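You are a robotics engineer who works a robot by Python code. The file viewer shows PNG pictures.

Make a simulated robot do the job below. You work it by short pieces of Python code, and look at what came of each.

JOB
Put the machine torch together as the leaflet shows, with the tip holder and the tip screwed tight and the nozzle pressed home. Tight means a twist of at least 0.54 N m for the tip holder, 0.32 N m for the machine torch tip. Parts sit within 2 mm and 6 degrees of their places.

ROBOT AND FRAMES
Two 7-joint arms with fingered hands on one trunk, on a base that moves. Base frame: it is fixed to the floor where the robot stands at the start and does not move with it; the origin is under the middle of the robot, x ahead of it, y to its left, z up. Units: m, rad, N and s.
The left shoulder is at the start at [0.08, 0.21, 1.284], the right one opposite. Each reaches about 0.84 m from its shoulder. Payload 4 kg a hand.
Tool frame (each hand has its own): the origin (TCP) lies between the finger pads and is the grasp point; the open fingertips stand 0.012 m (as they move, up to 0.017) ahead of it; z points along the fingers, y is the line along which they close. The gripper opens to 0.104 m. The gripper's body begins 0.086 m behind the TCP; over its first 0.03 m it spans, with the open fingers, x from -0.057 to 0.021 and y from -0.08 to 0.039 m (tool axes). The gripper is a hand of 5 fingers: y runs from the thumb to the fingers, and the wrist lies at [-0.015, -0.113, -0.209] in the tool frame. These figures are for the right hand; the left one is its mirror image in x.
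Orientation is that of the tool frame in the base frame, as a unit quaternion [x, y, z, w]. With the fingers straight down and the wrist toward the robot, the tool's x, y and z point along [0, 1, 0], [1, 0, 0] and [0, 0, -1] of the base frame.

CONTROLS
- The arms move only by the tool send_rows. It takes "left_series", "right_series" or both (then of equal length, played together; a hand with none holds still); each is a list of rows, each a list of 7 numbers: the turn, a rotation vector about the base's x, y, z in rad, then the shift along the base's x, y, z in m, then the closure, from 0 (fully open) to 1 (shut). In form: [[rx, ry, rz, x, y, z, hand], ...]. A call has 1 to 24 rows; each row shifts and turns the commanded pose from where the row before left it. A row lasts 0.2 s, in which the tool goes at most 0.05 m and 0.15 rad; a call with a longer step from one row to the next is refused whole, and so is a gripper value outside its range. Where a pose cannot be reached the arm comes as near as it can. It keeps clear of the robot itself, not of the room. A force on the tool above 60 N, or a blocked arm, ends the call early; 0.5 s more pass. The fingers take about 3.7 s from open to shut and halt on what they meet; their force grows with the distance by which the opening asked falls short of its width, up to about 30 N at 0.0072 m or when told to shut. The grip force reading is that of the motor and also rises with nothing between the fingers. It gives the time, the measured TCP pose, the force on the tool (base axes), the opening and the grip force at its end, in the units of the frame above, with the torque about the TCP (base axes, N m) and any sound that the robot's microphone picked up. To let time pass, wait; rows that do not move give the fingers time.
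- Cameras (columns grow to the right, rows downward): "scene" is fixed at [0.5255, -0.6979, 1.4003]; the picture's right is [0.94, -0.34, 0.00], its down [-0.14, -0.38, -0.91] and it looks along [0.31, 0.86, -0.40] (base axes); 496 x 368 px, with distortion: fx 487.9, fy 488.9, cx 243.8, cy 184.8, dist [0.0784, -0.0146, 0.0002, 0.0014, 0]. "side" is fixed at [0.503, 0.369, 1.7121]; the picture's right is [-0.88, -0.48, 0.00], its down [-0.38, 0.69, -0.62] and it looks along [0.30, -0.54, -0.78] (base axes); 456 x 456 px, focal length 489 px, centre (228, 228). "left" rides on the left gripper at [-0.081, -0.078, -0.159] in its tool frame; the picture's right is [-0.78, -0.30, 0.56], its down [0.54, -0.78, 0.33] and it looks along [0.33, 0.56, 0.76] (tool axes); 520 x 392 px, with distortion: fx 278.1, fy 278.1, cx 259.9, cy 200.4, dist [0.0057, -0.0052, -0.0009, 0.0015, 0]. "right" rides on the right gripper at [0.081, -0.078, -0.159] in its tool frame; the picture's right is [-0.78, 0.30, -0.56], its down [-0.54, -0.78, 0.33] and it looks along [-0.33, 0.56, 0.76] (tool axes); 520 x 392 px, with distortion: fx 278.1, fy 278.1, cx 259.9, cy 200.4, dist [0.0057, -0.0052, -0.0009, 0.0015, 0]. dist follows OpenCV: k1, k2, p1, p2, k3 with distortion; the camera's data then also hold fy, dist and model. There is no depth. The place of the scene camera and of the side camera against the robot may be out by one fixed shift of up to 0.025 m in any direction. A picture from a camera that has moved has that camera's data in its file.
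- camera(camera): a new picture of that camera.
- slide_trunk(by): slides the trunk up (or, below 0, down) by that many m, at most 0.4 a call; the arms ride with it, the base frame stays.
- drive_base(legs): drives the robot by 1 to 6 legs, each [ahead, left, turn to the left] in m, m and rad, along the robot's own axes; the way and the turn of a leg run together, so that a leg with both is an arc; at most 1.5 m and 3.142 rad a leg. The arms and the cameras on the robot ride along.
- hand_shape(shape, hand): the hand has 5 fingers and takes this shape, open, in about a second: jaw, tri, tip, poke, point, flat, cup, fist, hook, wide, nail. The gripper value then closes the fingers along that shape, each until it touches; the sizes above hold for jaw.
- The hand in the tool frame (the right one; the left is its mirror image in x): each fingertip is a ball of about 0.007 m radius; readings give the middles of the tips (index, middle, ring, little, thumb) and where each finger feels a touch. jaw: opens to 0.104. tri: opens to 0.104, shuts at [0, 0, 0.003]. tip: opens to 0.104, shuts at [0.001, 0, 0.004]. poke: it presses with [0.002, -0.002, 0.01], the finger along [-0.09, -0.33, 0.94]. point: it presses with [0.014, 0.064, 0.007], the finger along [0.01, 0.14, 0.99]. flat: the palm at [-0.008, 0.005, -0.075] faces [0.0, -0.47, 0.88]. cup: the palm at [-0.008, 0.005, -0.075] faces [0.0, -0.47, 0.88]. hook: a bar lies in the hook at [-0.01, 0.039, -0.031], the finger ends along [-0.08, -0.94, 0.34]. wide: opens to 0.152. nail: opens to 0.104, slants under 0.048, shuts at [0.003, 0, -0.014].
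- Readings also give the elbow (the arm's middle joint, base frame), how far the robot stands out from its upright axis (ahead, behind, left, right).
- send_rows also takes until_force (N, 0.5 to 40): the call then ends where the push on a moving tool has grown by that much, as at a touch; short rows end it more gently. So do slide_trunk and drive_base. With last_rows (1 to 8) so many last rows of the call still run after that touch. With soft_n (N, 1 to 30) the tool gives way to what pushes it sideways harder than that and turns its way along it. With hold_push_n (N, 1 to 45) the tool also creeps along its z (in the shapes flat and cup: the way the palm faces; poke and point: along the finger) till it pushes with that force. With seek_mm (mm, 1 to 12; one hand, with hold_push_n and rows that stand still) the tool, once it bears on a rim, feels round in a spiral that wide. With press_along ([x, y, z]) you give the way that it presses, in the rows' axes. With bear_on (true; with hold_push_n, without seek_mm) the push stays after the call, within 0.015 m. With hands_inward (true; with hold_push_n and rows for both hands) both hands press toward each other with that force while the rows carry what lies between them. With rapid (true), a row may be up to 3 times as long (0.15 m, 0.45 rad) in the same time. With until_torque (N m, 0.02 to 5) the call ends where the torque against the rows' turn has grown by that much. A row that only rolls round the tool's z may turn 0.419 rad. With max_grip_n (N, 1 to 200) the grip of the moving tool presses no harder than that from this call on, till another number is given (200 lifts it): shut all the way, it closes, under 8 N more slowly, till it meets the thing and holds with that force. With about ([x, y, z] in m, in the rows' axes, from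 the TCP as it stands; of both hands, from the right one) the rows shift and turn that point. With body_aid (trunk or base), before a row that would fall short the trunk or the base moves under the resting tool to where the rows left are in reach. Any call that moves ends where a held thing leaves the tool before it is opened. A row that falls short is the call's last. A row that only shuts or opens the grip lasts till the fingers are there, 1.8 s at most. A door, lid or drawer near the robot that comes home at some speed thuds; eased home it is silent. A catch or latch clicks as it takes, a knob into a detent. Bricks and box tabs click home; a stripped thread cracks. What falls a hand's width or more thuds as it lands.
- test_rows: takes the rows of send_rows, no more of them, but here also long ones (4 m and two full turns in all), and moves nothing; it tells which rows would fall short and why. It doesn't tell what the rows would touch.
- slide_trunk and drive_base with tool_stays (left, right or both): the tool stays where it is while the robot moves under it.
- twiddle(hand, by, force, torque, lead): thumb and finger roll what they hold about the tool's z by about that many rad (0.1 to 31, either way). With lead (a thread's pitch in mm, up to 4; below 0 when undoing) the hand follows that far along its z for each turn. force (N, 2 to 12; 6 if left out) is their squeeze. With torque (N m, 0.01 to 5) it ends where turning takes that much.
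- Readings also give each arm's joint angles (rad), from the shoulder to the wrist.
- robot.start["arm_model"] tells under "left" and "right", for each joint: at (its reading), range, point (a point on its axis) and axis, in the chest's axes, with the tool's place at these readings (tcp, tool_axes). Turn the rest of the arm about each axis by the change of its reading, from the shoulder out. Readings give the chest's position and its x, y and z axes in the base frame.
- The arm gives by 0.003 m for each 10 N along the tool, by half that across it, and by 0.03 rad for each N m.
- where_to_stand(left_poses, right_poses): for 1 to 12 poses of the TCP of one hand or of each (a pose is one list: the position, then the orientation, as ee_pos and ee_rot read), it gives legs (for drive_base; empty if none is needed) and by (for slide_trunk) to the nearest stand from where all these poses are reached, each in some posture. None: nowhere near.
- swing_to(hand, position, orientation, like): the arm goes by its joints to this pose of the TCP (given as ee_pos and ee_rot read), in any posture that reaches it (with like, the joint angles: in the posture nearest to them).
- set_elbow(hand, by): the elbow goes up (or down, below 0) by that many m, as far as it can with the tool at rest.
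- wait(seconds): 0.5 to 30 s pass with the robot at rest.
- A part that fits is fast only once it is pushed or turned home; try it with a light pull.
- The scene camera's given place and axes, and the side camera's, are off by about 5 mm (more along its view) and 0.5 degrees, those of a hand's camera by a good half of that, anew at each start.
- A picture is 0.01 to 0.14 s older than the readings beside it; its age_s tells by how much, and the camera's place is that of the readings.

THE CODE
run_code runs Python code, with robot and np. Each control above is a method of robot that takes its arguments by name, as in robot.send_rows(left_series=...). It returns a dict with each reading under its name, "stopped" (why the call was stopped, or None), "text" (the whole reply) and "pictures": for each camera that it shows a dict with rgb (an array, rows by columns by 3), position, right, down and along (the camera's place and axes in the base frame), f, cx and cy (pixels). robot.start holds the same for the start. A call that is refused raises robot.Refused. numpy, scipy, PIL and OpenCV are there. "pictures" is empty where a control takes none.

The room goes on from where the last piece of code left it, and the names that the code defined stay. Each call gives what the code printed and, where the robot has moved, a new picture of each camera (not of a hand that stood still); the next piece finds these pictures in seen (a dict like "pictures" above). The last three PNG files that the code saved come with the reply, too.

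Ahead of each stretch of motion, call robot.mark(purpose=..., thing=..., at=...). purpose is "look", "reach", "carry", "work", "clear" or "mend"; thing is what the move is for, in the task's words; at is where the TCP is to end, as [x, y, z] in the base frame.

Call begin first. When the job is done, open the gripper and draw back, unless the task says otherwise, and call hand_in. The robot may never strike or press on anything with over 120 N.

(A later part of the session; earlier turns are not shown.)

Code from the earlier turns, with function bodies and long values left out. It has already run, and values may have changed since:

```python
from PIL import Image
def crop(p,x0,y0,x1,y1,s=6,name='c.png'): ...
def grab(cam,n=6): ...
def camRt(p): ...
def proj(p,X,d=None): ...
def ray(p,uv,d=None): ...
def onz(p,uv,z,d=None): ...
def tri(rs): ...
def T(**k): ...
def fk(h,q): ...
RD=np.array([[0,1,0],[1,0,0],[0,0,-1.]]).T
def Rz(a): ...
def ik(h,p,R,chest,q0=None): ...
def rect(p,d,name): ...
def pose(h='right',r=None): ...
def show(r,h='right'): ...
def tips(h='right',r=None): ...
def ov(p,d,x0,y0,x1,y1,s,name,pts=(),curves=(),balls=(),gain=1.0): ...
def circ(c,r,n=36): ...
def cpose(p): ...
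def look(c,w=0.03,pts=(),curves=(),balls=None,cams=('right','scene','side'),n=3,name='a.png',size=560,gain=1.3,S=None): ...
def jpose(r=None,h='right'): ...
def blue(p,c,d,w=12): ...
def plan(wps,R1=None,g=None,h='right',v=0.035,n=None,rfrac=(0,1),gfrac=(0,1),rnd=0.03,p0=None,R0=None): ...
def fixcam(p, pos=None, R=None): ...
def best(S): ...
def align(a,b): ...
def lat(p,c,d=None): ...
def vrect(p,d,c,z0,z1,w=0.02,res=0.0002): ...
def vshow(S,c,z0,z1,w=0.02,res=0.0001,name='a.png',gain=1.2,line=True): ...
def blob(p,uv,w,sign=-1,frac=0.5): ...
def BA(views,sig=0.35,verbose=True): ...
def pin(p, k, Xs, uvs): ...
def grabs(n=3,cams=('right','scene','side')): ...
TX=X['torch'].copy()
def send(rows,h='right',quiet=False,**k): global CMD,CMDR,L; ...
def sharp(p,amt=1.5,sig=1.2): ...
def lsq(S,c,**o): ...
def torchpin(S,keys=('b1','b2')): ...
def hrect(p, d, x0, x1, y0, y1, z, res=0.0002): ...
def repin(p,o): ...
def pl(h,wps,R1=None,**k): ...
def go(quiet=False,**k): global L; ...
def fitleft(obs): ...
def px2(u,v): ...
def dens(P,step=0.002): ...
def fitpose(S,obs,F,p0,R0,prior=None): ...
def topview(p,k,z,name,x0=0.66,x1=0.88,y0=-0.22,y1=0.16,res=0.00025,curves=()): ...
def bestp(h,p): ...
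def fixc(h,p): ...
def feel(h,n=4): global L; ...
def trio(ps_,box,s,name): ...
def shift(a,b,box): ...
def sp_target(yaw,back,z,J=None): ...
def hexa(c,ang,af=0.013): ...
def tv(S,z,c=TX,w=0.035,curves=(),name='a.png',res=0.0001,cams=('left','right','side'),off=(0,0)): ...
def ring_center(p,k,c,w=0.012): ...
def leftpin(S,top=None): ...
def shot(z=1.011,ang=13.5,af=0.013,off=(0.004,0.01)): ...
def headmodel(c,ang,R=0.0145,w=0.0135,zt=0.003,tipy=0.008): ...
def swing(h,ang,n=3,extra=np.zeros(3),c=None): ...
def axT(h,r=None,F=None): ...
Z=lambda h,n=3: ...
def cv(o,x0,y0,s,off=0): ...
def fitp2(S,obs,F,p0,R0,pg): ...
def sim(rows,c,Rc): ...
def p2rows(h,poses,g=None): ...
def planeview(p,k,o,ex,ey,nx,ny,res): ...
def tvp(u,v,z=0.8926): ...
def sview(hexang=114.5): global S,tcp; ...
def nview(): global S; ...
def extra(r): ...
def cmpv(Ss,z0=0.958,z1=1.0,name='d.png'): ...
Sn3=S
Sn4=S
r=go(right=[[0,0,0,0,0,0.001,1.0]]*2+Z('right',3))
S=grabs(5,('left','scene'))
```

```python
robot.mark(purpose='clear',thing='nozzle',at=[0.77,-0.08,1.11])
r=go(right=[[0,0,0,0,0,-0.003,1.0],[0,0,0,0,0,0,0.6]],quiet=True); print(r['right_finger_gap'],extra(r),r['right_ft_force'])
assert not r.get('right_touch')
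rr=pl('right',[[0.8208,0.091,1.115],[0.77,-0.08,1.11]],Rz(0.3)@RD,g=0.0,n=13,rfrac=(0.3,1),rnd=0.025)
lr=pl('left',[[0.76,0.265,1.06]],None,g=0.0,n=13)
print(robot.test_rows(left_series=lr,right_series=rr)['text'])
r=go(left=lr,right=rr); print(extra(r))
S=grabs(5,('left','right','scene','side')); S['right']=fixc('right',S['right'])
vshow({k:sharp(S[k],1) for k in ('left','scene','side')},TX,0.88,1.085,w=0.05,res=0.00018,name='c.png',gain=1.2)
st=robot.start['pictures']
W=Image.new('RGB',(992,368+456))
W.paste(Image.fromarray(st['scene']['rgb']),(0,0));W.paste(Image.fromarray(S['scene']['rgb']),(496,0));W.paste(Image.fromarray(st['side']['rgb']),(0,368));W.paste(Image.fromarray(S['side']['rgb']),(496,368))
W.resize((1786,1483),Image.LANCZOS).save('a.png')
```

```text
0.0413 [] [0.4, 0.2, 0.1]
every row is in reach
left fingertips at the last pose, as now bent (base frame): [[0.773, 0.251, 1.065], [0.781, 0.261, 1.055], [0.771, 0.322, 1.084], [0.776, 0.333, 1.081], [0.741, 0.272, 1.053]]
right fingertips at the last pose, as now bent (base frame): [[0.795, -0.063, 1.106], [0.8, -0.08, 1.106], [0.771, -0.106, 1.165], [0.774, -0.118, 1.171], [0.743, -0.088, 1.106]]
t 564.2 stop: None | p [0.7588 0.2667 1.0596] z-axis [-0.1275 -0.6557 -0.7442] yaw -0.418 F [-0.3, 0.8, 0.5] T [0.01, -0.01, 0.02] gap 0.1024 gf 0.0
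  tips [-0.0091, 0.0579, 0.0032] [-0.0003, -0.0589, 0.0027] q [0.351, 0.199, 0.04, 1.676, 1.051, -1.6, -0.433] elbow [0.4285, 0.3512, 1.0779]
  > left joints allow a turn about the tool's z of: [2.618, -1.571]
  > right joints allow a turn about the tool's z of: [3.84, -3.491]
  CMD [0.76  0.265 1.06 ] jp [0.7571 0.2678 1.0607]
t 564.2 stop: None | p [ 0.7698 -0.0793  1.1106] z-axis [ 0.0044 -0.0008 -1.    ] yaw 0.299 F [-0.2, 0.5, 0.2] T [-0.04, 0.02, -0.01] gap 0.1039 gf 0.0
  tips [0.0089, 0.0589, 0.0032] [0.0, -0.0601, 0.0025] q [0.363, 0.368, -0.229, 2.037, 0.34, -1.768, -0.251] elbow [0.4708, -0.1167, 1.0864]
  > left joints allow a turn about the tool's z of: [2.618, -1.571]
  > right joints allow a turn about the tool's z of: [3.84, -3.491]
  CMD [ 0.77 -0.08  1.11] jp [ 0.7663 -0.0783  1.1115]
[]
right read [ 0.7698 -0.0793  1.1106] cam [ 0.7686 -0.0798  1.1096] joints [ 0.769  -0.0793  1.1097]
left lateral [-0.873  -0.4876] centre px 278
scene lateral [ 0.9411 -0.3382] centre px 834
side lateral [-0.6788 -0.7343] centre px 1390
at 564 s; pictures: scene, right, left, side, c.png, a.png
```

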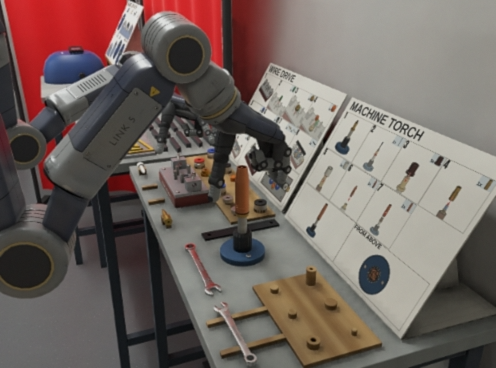

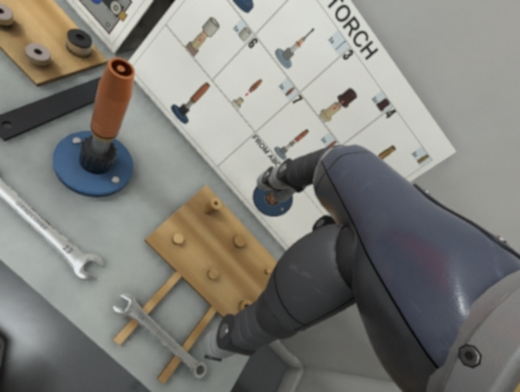

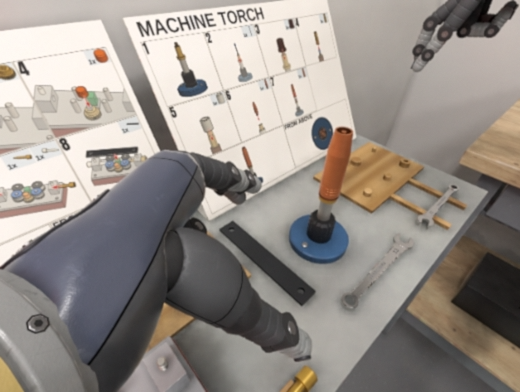

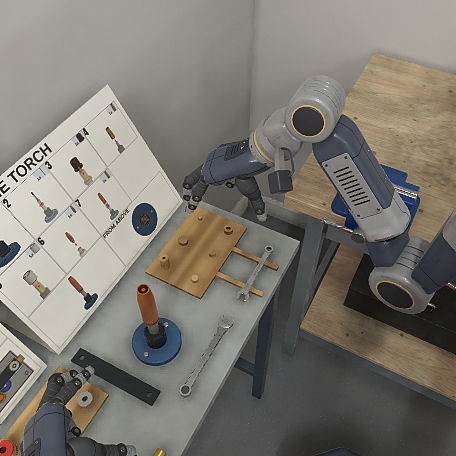

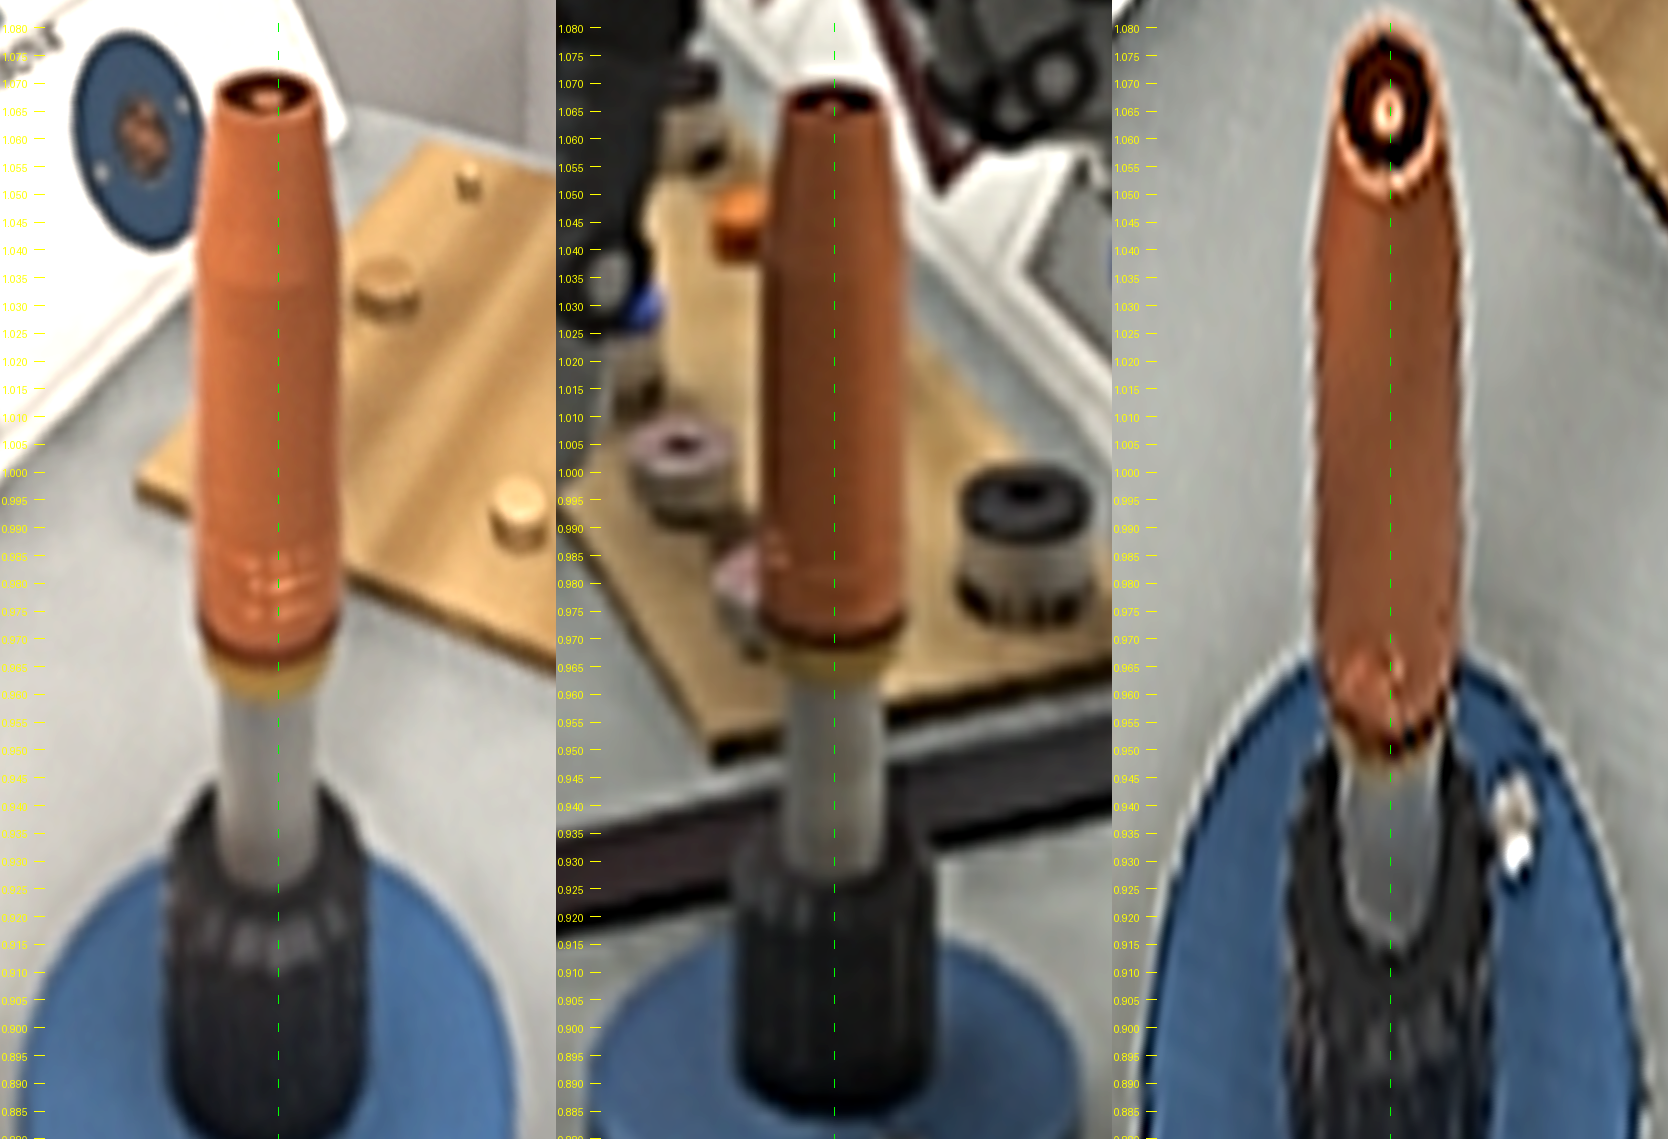

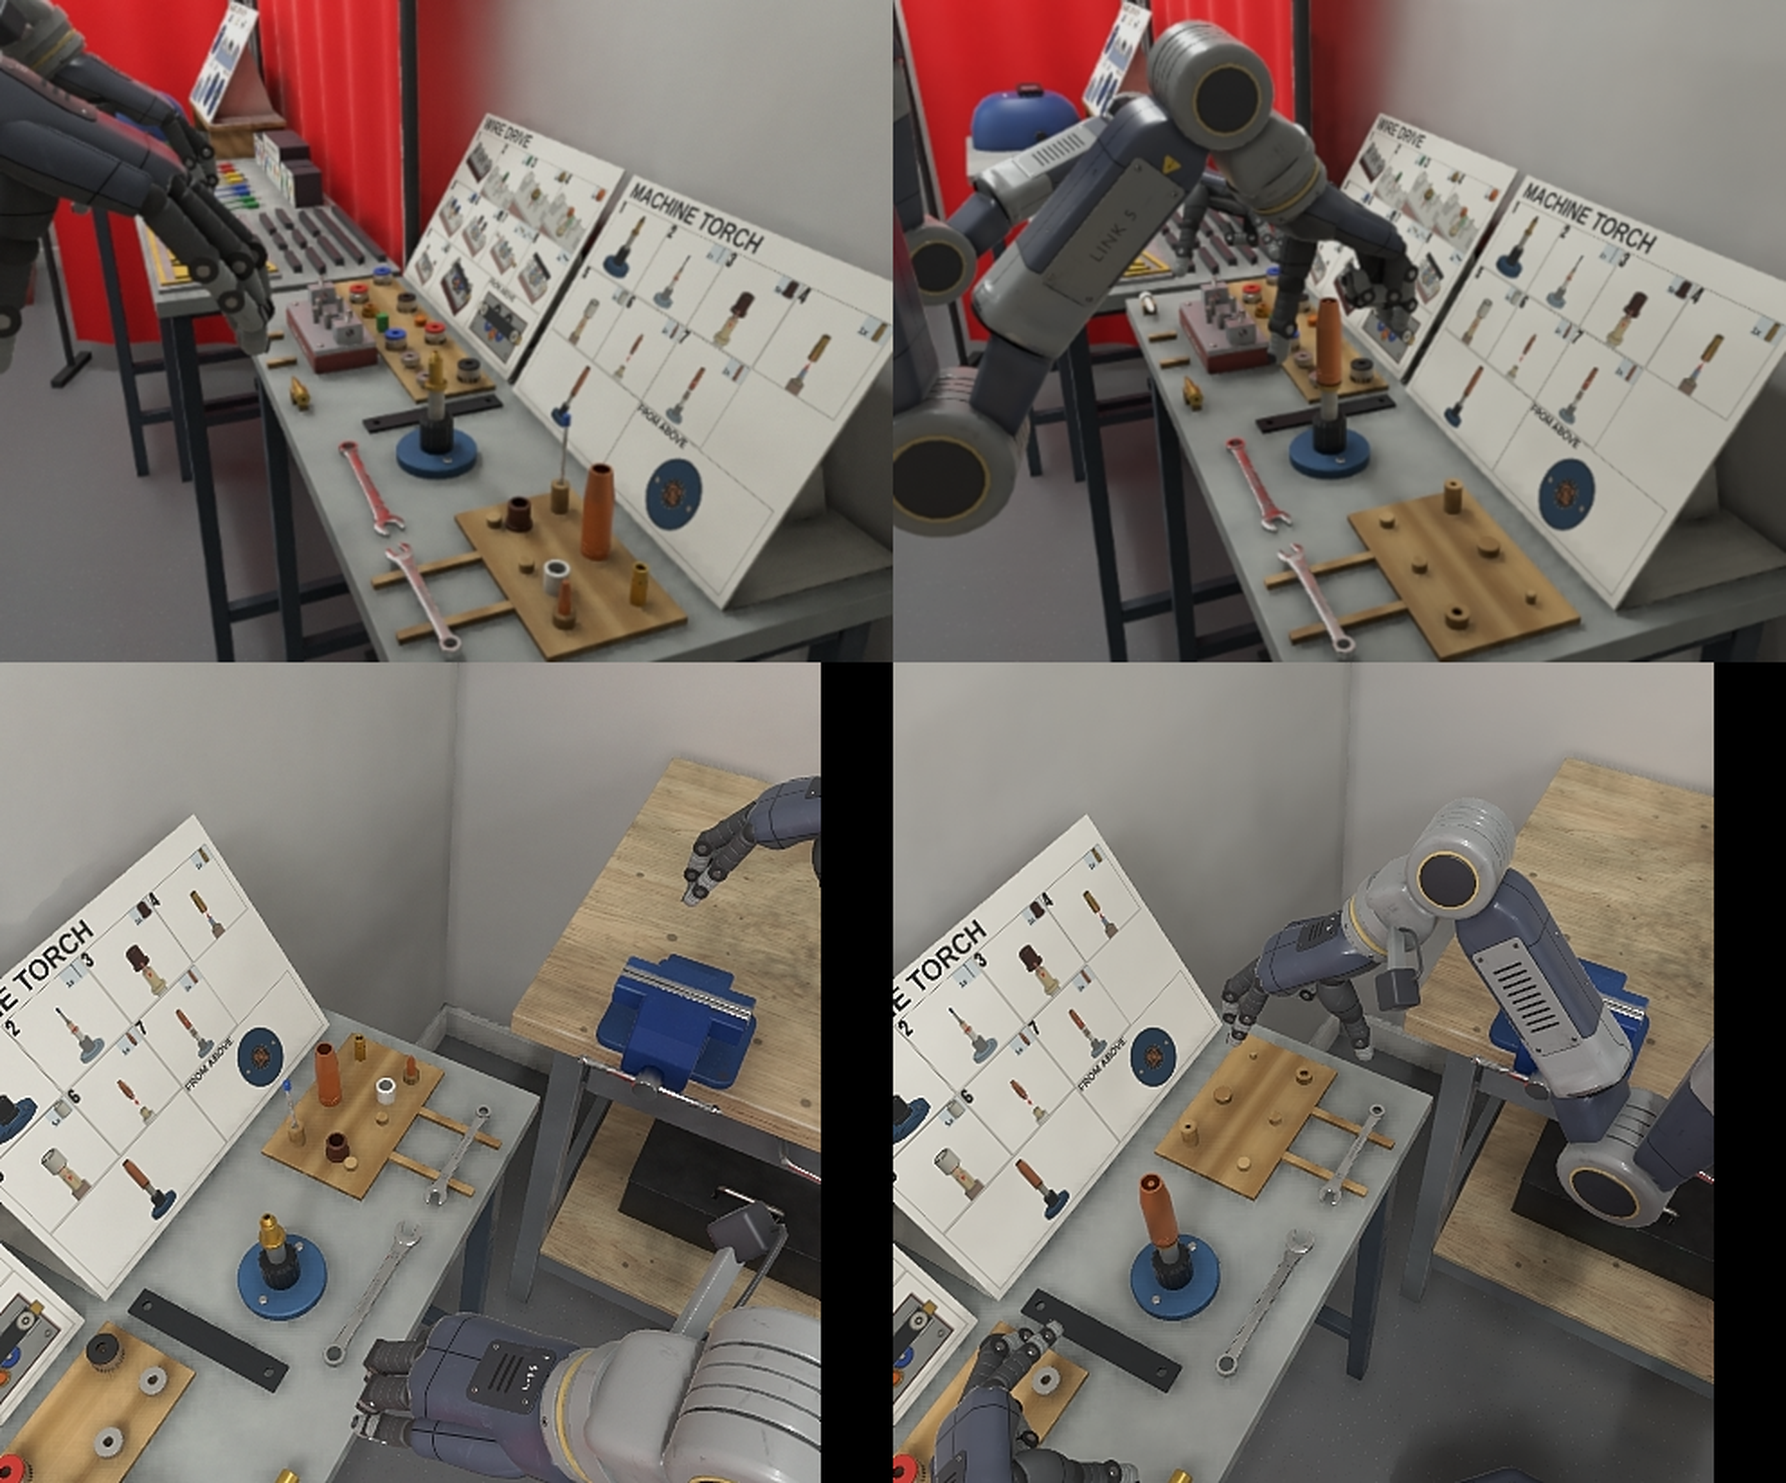

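Request:
hand_in()

```text
Handed in.
```

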